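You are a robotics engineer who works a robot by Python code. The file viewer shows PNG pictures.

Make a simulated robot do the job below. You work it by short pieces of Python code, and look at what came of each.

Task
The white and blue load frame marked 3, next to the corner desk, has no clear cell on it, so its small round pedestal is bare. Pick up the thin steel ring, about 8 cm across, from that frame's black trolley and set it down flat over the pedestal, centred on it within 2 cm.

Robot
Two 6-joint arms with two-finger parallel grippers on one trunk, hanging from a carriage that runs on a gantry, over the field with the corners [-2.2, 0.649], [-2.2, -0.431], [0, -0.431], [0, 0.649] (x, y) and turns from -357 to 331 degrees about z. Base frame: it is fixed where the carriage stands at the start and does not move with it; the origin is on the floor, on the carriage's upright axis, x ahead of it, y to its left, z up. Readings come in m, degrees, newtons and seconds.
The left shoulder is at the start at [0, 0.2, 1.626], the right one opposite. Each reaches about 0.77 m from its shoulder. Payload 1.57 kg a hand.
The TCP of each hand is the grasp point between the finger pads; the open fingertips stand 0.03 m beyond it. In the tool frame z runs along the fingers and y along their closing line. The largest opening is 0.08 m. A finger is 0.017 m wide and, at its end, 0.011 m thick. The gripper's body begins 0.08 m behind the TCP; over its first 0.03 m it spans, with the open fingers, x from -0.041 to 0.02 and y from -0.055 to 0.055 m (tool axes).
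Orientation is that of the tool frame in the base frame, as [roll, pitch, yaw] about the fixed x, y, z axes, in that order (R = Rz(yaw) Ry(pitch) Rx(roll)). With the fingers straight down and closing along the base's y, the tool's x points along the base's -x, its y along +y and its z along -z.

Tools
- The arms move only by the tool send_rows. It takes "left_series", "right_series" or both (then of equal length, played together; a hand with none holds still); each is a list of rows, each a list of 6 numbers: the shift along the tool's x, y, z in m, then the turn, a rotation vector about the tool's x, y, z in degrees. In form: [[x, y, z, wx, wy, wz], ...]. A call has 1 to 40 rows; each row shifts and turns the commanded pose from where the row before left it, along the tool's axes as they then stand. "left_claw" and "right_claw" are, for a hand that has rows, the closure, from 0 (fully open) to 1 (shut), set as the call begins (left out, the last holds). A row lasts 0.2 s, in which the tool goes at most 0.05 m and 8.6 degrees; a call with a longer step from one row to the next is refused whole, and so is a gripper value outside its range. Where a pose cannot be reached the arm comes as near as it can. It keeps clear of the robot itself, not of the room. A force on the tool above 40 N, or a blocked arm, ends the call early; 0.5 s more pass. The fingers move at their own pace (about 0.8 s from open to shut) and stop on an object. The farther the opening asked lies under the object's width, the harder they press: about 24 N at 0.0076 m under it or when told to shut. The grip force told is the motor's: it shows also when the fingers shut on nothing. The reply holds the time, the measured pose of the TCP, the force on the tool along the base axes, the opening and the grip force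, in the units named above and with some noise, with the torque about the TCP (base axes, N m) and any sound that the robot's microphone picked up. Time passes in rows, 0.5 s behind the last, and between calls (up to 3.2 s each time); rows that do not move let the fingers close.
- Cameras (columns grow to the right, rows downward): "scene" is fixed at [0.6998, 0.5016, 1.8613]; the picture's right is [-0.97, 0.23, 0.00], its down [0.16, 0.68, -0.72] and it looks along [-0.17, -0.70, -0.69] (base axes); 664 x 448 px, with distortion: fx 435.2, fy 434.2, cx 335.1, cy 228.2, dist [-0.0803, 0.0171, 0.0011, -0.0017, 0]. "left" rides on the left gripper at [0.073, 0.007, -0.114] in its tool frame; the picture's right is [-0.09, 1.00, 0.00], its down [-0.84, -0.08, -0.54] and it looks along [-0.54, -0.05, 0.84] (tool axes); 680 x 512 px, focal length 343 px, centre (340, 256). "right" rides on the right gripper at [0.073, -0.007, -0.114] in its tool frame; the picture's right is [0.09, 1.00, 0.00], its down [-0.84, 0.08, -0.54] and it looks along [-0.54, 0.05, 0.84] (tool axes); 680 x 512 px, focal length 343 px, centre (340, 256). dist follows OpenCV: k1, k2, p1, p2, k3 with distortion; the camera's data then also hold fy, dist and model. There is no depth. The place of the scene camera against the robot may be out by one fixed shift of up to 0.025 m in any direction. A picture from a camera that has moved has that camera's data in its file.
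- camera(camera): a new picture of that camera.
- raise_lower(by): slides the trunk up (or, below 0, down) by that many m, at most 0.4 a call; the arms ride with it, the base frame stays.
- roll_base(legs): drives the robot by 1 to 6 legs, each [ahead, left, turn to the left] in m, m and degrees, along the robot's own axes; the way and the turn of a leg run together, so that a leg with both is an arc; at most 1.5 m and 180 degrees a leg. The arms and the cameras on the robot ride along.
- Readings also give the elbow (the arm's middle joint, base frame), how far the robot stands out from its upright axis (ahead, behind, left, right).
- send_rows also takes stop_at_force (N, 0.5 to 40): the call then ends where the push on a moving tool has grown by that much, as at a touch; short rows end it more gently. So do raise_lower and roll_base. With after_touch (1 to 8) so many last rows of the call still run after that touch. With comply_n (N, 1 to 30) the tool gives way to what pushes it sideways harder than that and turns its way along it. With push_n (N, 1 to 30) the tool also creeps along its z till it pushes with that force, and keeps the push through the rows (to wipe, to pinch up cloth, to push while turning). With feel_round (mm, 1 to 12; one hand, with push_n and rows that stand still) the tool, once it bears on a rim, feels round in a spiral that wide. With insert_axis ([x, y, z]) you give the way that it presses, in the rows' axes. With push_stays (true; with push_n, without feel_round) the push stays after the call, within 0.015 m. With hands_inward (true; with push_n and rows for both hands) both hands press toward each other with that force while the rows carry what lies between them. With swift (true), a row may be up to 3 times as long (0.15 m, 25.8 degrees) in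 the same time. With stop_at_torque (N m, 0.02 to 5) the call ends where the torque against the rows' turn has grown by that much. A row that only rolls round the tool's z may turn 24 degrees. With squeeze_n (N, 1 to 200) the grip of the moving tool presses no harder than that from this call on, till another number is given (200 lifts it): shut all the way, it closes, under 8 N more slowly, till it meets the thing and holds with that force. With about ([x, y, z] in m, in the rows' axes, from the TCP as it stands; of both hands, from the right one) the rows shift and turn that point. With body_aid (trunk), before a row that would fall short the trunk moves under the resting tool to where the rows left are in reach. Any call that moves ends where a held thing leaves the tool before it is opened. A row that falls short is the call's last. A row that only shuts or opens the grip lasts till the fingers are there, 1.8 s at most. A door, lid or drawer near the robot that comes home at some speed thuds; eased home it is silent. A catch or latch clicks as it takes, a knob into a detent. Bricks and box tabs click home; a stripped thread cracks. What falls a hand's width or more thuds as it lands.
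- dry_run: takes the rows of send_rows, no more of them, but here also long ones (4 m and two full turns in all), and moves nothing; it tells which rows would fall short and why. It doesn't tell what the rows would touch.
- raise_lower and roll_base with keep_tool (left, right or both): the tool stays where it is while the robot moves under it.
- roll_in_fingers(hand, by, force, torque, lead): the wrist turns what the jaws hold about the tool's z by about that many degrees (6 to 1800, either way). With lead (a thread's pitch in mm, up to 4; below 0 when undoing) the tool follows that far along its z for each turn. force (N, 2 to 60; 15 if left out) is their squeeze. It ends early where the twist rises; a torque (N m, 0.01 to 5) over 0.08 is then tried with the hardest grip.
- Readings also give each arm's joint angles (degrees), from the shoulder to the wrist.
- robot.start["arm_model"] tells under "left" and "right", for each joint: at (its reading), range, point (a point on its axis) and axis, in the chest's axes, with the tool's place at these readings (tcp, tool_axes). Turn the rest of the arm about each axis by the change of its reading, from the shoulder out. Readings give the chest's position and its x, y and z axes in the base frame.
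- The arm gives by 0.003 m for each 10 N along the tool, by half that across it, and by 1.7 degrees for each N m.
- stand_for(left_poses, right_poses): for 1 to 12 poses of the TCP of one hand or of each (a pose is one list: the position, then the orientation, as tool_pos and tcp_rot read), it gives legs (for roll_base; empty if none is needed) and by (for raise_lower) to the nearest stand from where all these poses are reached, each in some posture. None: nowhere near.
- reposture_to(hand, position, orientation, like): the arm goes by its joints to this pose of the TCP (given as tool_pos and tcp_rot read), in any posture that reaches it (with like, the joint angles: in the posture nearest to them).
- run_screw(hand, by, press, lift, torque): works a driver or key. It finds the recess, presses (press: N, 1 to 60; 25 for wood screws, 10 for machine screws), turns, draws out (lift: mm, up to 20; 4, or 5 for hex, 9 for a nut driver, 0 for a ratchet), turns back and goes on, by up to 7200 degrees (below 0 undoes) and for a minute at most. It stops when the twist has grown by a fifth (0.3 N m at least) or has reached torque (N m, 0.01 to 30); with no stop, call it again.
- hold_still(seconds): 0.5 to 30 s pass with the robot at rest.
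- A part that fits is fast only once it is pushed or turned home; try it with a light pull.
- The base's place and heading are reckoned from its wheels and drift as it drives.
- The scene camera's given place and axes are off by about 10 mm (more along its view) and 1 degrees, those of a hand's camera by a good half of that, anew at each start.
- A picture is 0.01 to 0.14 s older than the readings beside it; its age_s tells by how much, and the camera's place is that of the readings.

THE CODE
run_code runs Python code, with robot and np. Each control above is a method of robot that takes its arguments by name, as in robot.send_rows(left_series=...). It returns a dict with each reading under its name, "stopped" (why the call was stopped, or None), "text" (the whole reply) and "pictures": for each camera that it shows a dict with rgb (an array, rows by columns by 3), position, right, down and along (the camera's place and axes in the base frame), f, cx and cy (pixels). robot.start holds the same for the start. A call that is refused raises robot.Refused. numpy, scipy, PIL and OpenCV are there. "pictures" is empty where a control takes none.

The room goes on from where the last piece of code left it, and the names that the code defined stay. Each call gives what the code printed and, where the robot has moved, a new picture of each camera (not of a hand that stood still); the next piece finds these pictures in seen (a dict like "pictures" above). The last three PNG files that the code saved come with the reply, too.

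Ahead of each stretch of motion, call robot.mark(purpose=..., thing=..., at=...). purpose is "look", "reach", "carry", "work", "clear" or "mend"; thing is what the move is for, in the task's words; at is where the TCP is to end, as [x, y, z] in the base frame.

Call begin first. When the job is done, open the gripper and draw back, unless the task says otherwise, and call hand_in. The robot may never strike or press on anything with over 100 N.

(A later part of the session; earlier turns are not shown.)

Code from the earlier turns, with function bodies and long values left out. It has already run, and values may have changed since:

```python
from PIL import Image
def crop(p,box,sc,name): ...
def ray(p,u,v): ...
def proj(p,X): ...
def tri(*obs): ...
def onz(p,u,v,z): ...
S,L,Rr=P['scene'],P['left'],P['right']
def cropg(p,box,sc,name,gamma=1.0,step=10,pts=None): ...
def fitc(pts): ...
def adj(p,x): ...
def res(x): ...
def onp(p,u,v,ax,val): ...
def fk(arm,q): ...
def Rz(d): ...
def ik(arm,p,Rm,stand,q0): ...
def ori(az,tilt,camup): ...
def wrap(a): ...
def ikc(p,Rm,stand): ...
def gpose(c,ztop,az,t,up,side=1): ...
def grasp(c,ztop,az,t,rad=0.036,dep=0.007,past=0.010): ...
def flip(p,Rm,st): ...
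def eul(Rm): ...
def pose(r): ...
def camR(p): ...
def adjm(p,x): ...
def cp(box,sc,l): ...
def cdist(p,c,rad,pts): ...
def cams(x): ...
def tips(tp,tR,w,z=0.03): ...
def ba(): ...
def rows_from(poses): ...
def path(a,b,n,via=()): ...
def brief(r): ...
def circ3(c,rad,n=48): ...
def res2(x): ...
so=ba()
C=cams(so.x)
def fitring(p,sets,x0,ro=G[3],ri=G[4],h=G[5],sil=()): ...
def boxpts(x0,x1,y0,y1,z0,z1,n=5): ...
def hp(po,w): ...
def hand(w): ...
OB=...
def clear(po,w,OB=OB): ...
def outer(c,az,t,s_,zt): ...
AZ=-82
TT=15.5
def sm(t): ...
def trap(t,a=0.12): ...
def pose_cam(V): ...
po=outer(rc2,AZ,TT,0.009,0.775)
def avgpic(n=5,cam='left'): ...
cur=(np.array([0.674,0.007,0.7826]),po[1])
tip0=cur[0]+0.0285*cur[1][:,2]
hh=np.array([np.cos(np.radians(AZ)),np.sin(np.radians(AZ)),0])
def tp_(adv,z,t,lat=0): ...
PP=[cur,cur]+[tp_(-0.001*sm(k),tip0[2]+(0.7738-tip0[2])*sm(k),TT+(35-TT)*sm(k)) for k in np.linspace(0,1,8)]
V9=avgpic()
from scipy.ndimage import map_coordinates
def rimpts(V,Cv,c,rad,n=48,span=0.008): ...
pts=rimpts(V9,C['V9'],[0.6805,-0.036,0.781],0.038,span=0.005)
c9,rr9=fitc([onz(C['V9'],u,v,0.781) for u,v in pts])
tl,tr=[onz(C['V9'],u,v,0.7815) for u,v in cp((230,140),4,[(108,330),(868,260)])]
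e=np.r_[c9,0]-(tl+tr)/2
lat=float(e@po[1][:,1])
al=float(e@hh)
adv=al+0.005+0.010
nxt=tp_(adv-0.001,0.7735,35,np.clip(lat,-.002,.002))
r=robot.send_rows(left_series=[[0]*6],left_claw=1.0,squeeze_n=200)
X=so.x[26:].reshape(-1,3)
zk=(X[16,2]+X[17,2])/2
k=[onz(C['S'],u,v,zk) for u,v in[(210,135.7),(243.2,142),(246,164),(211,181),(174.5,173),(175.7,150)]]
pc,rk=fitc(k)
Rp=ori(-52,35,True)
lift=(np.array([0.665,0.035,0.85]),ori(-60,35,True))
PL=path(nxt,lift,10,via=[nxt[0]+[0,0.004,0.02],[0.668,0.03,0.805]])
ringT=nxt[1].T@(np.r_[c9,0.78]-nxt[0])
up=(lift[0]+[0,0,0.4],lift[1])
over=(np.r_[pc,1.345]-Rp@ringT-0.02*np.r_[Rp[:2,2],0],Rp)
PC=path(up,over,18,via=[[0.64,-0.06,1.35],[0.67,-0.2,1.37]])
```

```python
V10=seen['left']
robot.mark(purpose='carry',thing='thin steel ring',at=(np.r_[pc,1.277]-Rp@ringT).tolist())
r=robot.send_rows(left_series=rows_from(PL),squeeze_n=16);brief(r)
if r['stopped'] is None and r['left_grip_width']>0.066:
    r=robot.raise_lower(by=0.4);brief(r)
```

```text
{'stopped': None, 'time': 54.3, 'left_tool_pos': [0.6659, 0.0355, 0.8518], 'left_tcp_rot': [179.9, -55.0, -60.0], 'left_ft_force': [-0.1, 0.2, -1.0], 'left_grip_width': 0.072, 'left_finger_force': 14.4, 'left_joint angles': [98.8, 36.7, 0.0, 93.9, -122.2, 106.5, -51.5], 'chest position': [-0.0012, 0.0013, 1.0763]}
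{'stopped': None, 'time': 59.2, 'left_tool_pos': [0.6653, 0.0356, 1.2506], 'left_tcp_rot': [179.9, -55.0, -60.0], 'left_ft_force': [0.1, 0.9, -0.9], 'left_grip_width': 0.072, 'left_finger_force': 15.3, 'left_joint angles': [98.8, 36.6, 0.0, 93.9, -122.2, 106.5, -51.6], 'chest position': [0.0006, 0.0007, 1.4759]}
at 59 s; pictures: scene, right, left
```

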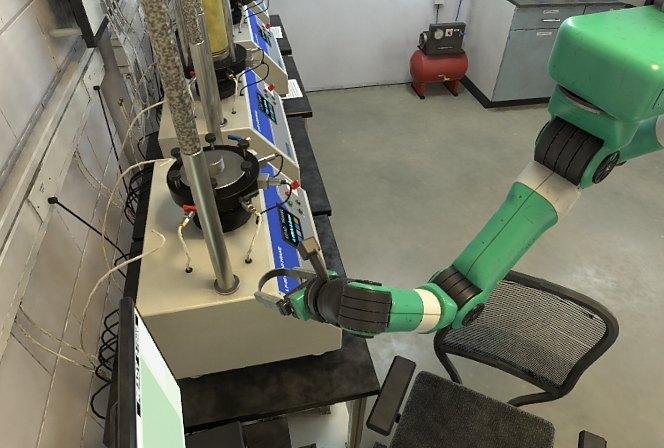

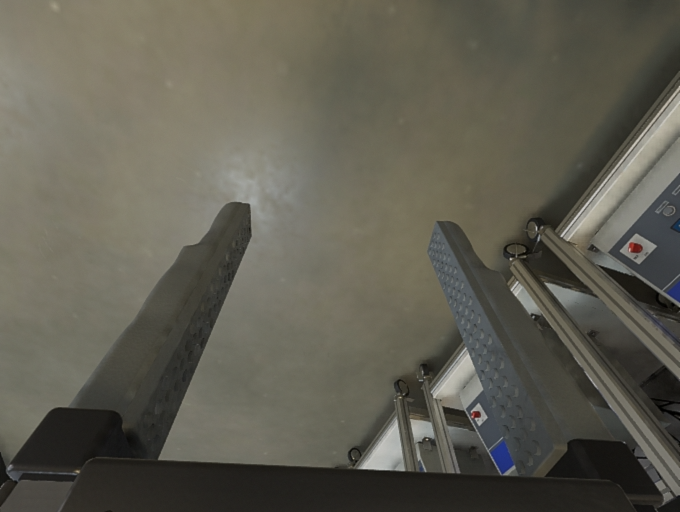

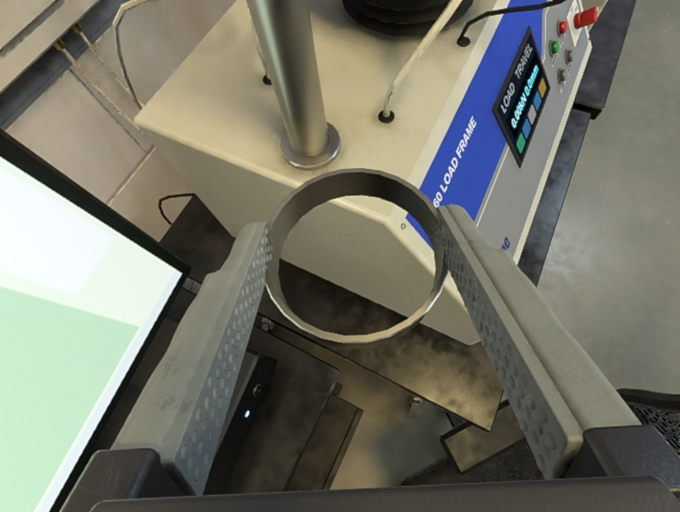

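```python
V11=seen['left']
over=(np.r_[pc,1.335]-Rp@ringT-0.012*np.r_[Rp[:2,2],0],Rp)
PC=path((pose(r)[0],lift[1]),over,19,via=[[0.645,-0.06,1.345],[0.68,-0.2,1.385]])
print([clear(q,0.072) for q in PC[-5:]])
rows=rows_from(PC);d=robot.dry_run(left_series=rows);print(d['text'])
if 'every row is in reach' in d['text']:
    r=robot.send_rows(left_series=rows);brief(r);print(over[0])
```

```text
[{}, {}, {}, {}, {}]
every row is in reach
{'stopped': None, 'time': 63.6, 'left_tool_pos': [0.7621, -0.3081, 1.346], 'left_tcp_rot': [179.9, -55.1, -51.9], 'left_ft_force': [-0.4, -0.5, -1.1], 'left_grip_width': 0.072, 'left_finger_force': 15.4, 'left_joint angles': [52.6, 63.6, 0.0, 60.7, -156.8, 73.8, -23.4], 'chest position': [0.0005, 0.0007, 1.4758]}
[ 0.76330322 -0.30791269  1.34484693]
at 64 s; pictures: scene, left
```

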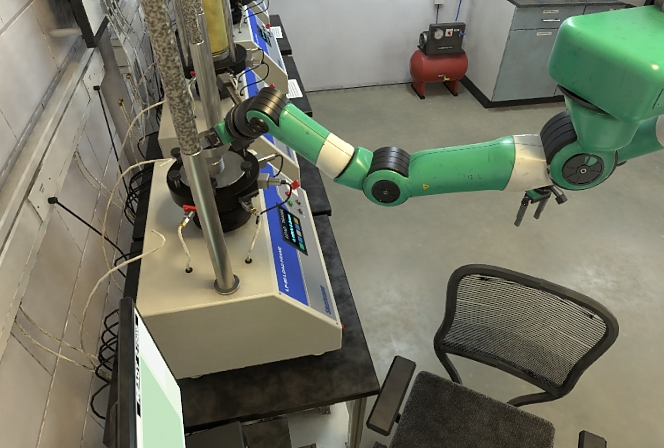

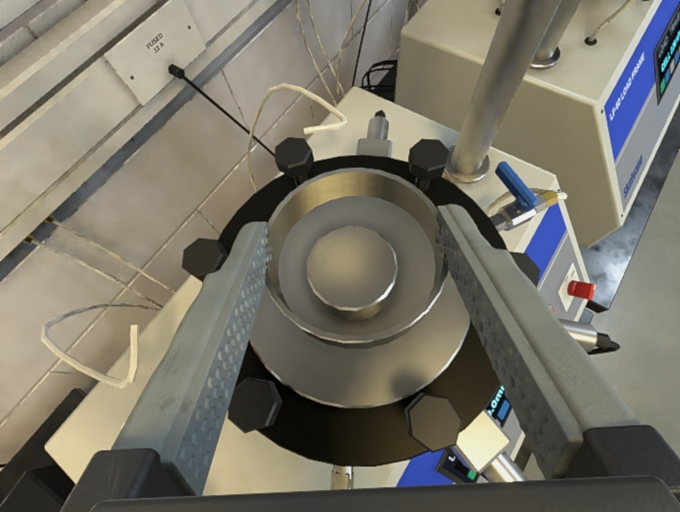

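```python
V12=avgpic();r12=r;C['V12']=Cv=adjm(V12,so.x[6:12])
print('knobs',[tri((Cv,*a),(C['S'],*b_)) for a,b_ in[((428,157),(210,135.7)),((294,155),(175.7,150)),((203,257),(174.5,173)),((254,404),(211,181)),((435,422),(246,164))]])
print(tri((Cv,203,257),(C['V2'],280,351)),tri((Cv,254,404),(C['V2'],264,368)))
cropg(V12,(230,150,490,420),4,'a.png',0.9,10)
```

```text
knobs [(array([ 0.7797, -0.414 ,  1.286 ]), [0.0008, 0.0008]), (array([ 0.8561, -0.3695,  1.2865]), [0.0, 0.0]), (array([ 0.8552, -0.2808,  1.288 ]), [0.0011, 0.0011]), (array([ 0.7788, -0.237 ,  1.287 ]), [0.0004, 0.0004]), (array([ 0.7027, -0.281 ,  1.2872]), [0.0005, 0.0005])]
(array([ 0.8572, -0.2814,  1.2864]), [0.0004, 0.0004]) (array([ 0.7791, -0.2371,  1.287 ]), [0.0002, 0.0002])
at 64 s; pictures: a.png
```

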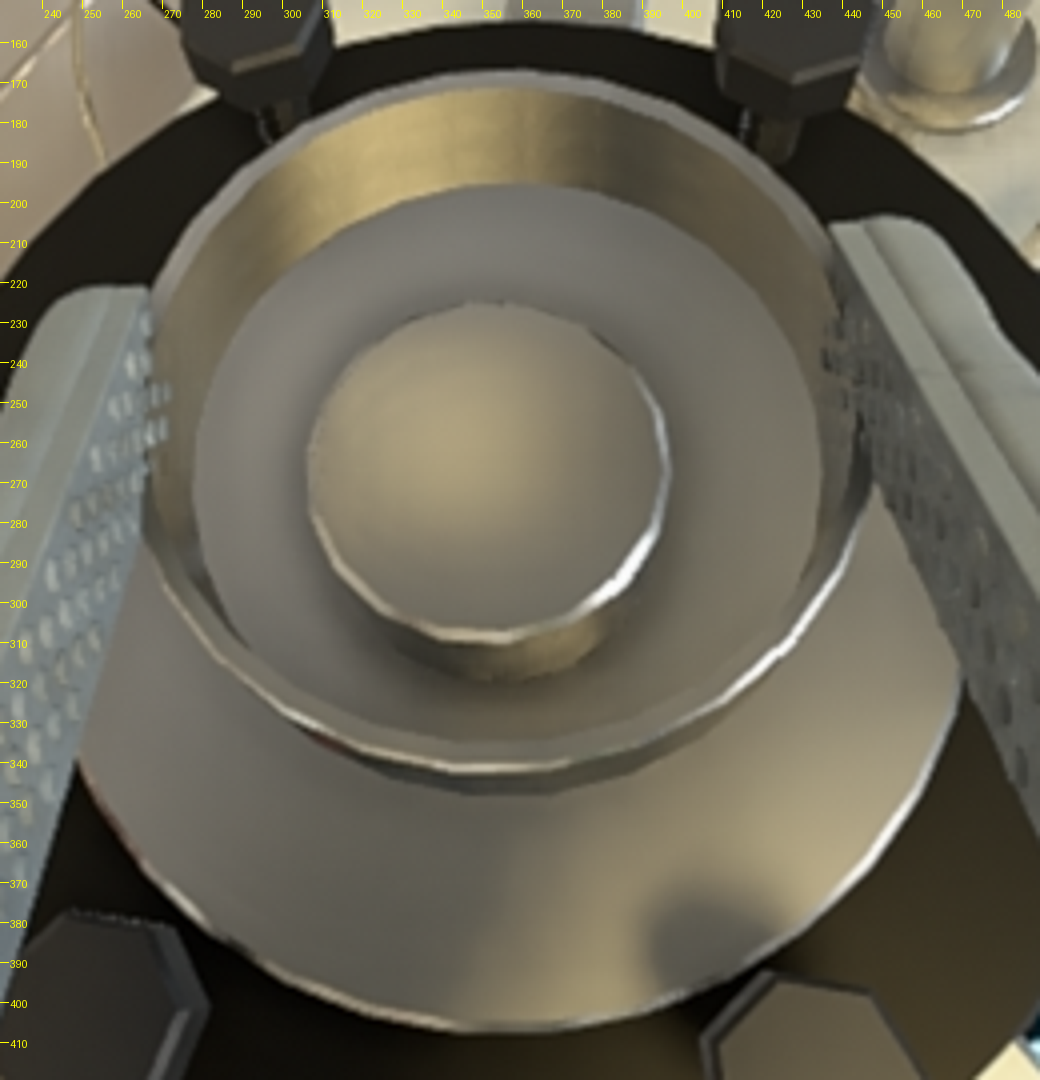

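```python
b=(230,150)
ped=cp(b,4,[(307,470),(335,385),(400,325),(490,302),(590,328),(655,400),(671,470),(645,565),(580,622),(490,643),(390,618),(325,550)])
disc=cp(b,4,[(80,770),(150,880),(290,985),(400,1020),(510,1032),(680,998),(840,895),(920,790),(960,690)])
rg=cp(b,4,[(165,275),(260,155),(400,83),(510,69),(650,92),(780,175),(850,560),(790,660),(680,738),(510,775),(360,755),(230,678),(160,580)])
for z in(1.28,1.285,1.29):print('ped',z,fitc([onz(Cv,u,v,z) for u,v in ped]))
for z in(1.245,1.25,1.255,1.26):print('disc',z,fitc([onz(Cv,u,v,z) for u,v in disc]),'ped foot',np.linalg.norm(onz(Cv,*cp(b,4,[(500,680)])[0],z)[:2]-pc))
for z in(1.334,1.337,1.34):print('ring',z,fitc([onz(Cv,u,v,z) for u,v in rg]))
print(pose_cam(V12)[0])
```

```text
ped 1.28 (array([ 0.7814, -0.3271]), 0.027)
ped 1.285 (array([ 0.7802, -0.3256]), 0.0263)
ped 1.29 (array([ 0.779 , -0.3242]), 0.0256)
disc 1.245 (array([ 0.783 , -0.3285]), 0.0802) ped foot 0.02238258251408897
disc 1.25 (array([ 0.7819, -0.3272]), 0.0783) ped foot 0.023352944139872416
disc 1.255 (array([ 0.7808, -0.3259]), 0.0765) ped foot 0.024407580789582526
disc 1.26 (array([ 0.7798, -0.3247]), 0.0748) ped foot 0.02538050432911057
ring 1.334 (array([ 0.7725, -0.3197]), 0.0414)
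ring 1.337 (array([ 0.7717, -0.3187]), 0.0405)
ring 1.34 (array([ 0.7709, -0.3177]), 0.0396)
[ 0.7629419  -0.30723202  1.34843137]
at 64 s; pictures: none, as the robot has not moved
```

```python
p0=over[0];dxy=np.array([0.0083,-0.0068])
dz=[0,.002,.006,.011,.016,.021,.025,.029,.033,.037,.042,.047,.051,.054,.056,.0575,.059,.060,.061,.062,.063,.064,.065]
PP=[(p0+np.r_[dxy*sm(i/5),-z],Rp) for i,z in enumerate(dz)]
print(clear(PP[16],0.08),flip(*PP[-1],[0,0,1.476,-77.1]))
robot.mark(purpose='carry',thing='thin steel ring, over the pedestal',at=PP[16][0].tolist())
r=robot.send_rows(left_series=rows_from(PP),stop_at_force=3.5);brief(r);print(r['left_ft_torque'])
```

```text
{'cell': (12.3, 'tip-1'), 'k0': (35.4, 'tip1'), 'k1': (15.3, 'fin1'), 'k2': (20.6, 'box'), 'k3': (13.0, 'fin-1'), 'k4': (16.4, 'tip-1')} ([52, 60, 0, 51, -155, 62, -29], 9)
{'stopped': "stopped in row 21 (left hand): the force on the tool changed by as much as was asked; the commanded pose now lies on the row's line, as far along as the tool got", 'time': 68.3, 'left_tool_pos': [0.7709, -0.3147, 1.2863], 'left_tcp_rot': [-180.0, -55.1, -52.0], 'left_ft_force': [0.6, -0.5, 0.0], 'left_grip_width': 0.072, 'left_finger_force': 14.8, 'left_joint angles': [52.3, 60.5, 0.0, 51.9, -155.1, 62.9, -28.3], 'chest position': [0.0007, 0.0007, 1.4757]}
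[0.02, -0.07, 0.0]
at 68 s; pictures: scene, left
```

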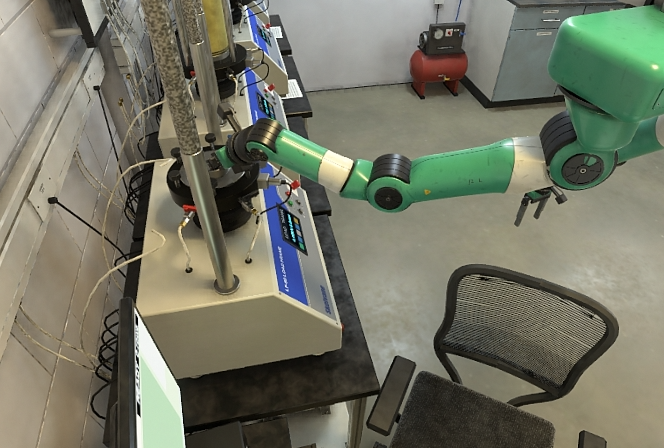

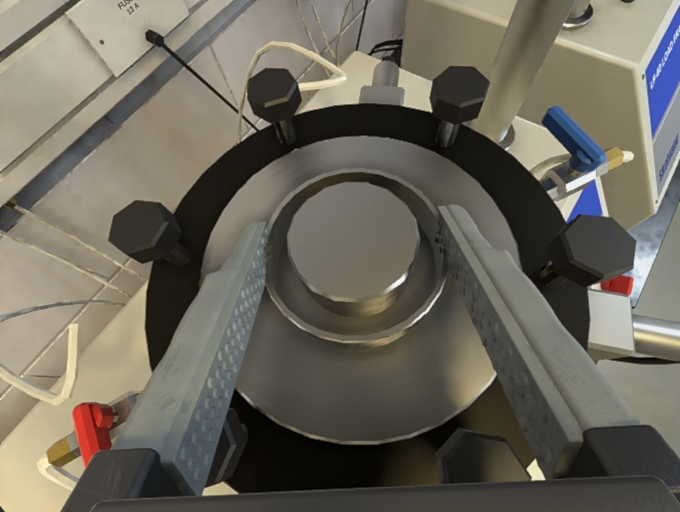

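```python
p0=pose(r)[0];hb=-np.r_[Rp[:2,2],0];hb/=np.linalg.norm(hb)
pend=np.array([0.655,-0.205,1.385])
robot.mark(purpose='clear',thing='thin steel ring',at=pend.tolist())
r=robot.send_rows(left_series=[[0]*6],left_claw=0.0);brief(r)
PP=path((p0,Rp),(pend,Rp),13,via=[p0+0.012*hb+[0,0,0.035],p0+0.05*hb+[0,0,0.08]])
print([flip(*q,[0,0,1.476,-77.1]) for q in PP[::3]+PP[-1:]])
rows=rows_from(PP);d=robot.dry_run(left_series=rows);print(d['text'])
if r['left_grip_width']>0.079 and 'every row is in reach' in d['text']:
    r=robot.send_rows(left_series=rows);print(r['text'])
```

```text
{'stopped': None, 'time': 68.9, 'left_tool_pos': [0.7709, -0.3146, 1.2861], 'left_tcp_rot': [-179.9, -55.1, -52.0], 'left_ft_force': [-0.6, 0.1, 0.9], 'left_grip_width': 0.0801, 'left_finger_force': 0.0, 'left_joint angles': [52.3, 60.6, 0.0, 51.9, -155.1, 62.9, -28.4], 'chest position': [0.0006, 0.0007, 1.4758]}
[([52, 60, 0, 52, -155, 63, -28], 9), ([53, 60, 0, 57, -156, 67, -27], 8), ([54, 58, 0, 71, -156, 79, -23], 8), ([57, 53, 0, 93, -154, 95, -17], 10), ([60, 50, 0, 109, -151, 107, -12], 8), ([60, 49, 0, 111, -150, 108, -12], 7)]
every row is in reach
time: 72.0
left_tool_pos: [0.6554, -0.2052, 1.3851]
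left_tcp_rot: [180.0, -55.1, -52.0]
left_ft_force: [-0.4, -1.1, 0.2]
left_ft_torque: [0.04, 0.01, -0.03]
left_grip_width: 0.0801
left_finger_force: 0.1
left_joint angles: [60.4, 49.0, 0.0, 111.3, -150.1, 108.2, -11.9]
left_elbow: [0.4352, -0.0272, 1.3028]
right_tool_pos: [-0.2086, -0.4068, 0.8497]
right_tcp_rot: [180.0, 0.0, 102.8]
right_ft_force: [0.0, 0.7, -1.0]
right_ft_torque: [-0.02, 0.03, -0.01]
right_grip_width: 0.08
right_finger_force: 0.1
right_joint angles: [15.4, 32.2, 0.0, 22.8, 0.0, -54.9, -15.4]
right_elbow: [-0.203, -0.2344, 1.2362]
left joints allow a turn about the tool's z of: [160.0, -180.0]
trunk travel left (down, up): [-0.475, 0.161]
robot x, y, heading: [-0.0002, -0.0025, -77.2]
stands out: [0.396, 0.094, 0.651, 0.351]
chest position: [0.0006, 0.0007, 1.4758]
chest axes: [[0.2234, -0.9747, 0.0], [0.9747, 0.2234, 0.0], [0.0, 0.0, 1.0]]
at 72 s; pictures: scene, left
```

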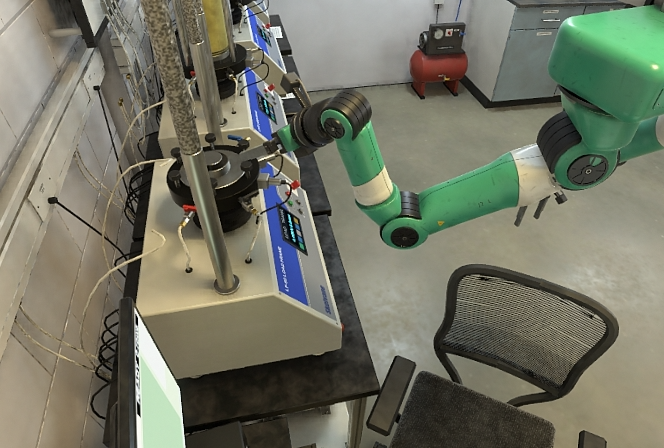

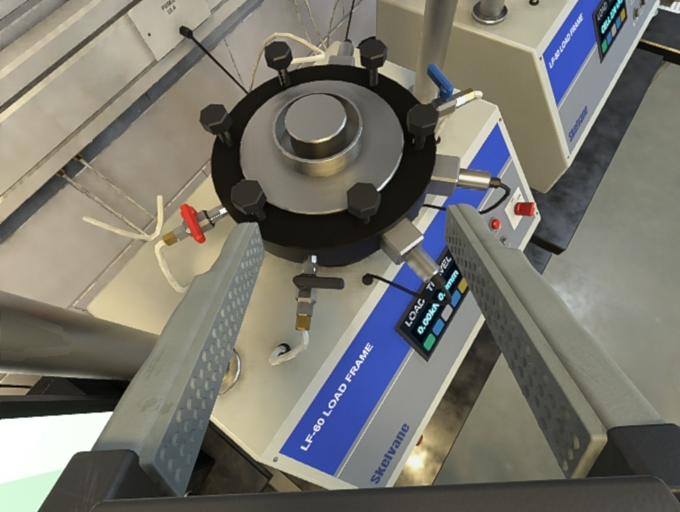

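```python
V13=avgpic();Cv=adjm(V13,so.x[6:12])
cropg(V13,(260,80,380,190),8,'a.png',0.9,10,pts=proj(Cv,np.r_[circ3([.78,-.3255,1.286],.026,24),circ3([.78,-.3255,1.277],.039,32),circ3([.78,-.3255,1.257],.039,32)]))
Sn=seen['scene']['rgb']
Image.fromarray(np.vstack([((Sn.astype(int)+S['rgb'])//2).astype(np.uint8),np.abs(Sn.astype(int)-S['rgb']).clip(0,85).astype(np.uint8)*3])).save('b.png')
```

```text
at 72 s; pictures: a.png, b.png
```

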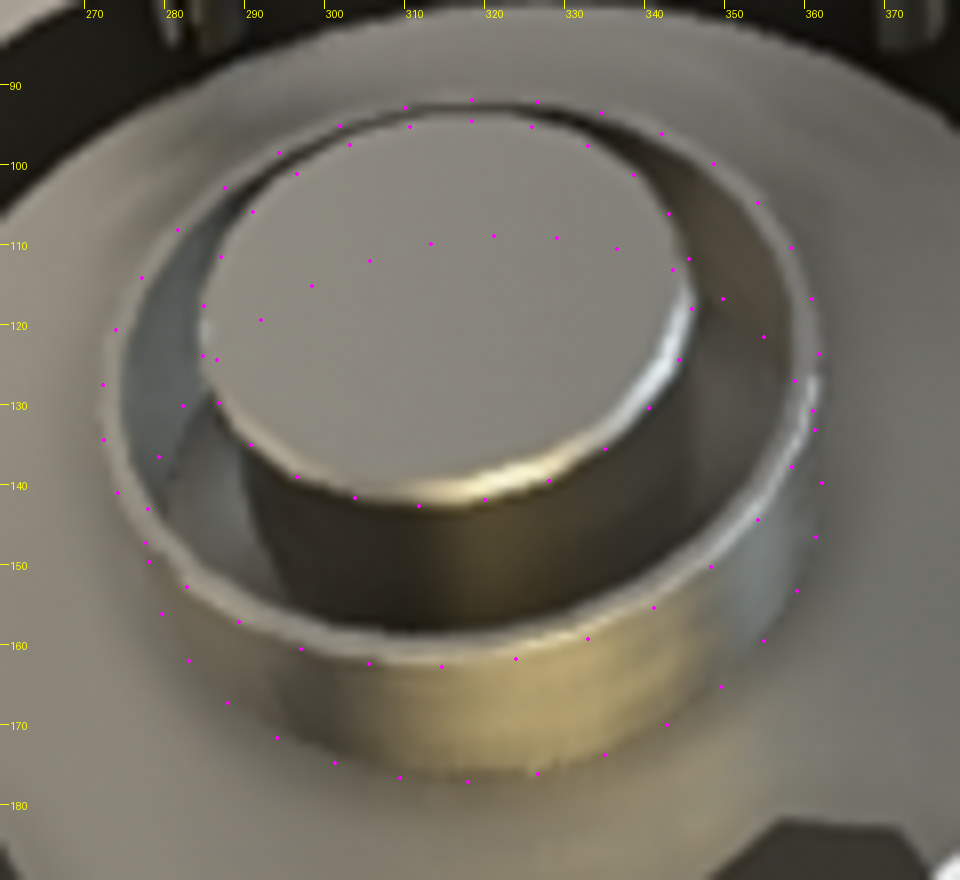

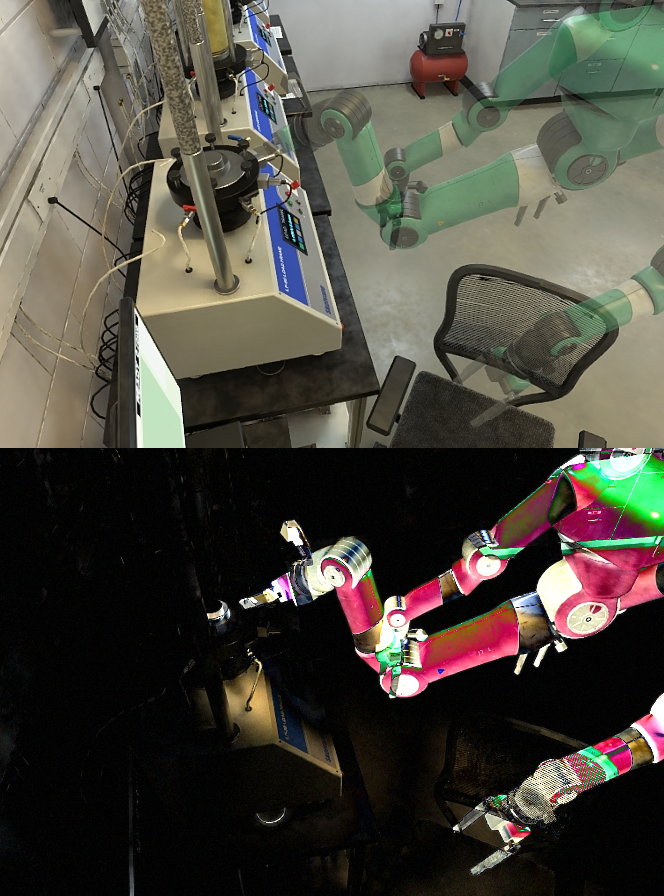

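Request:
hand_in()

```text
Handed in.
```

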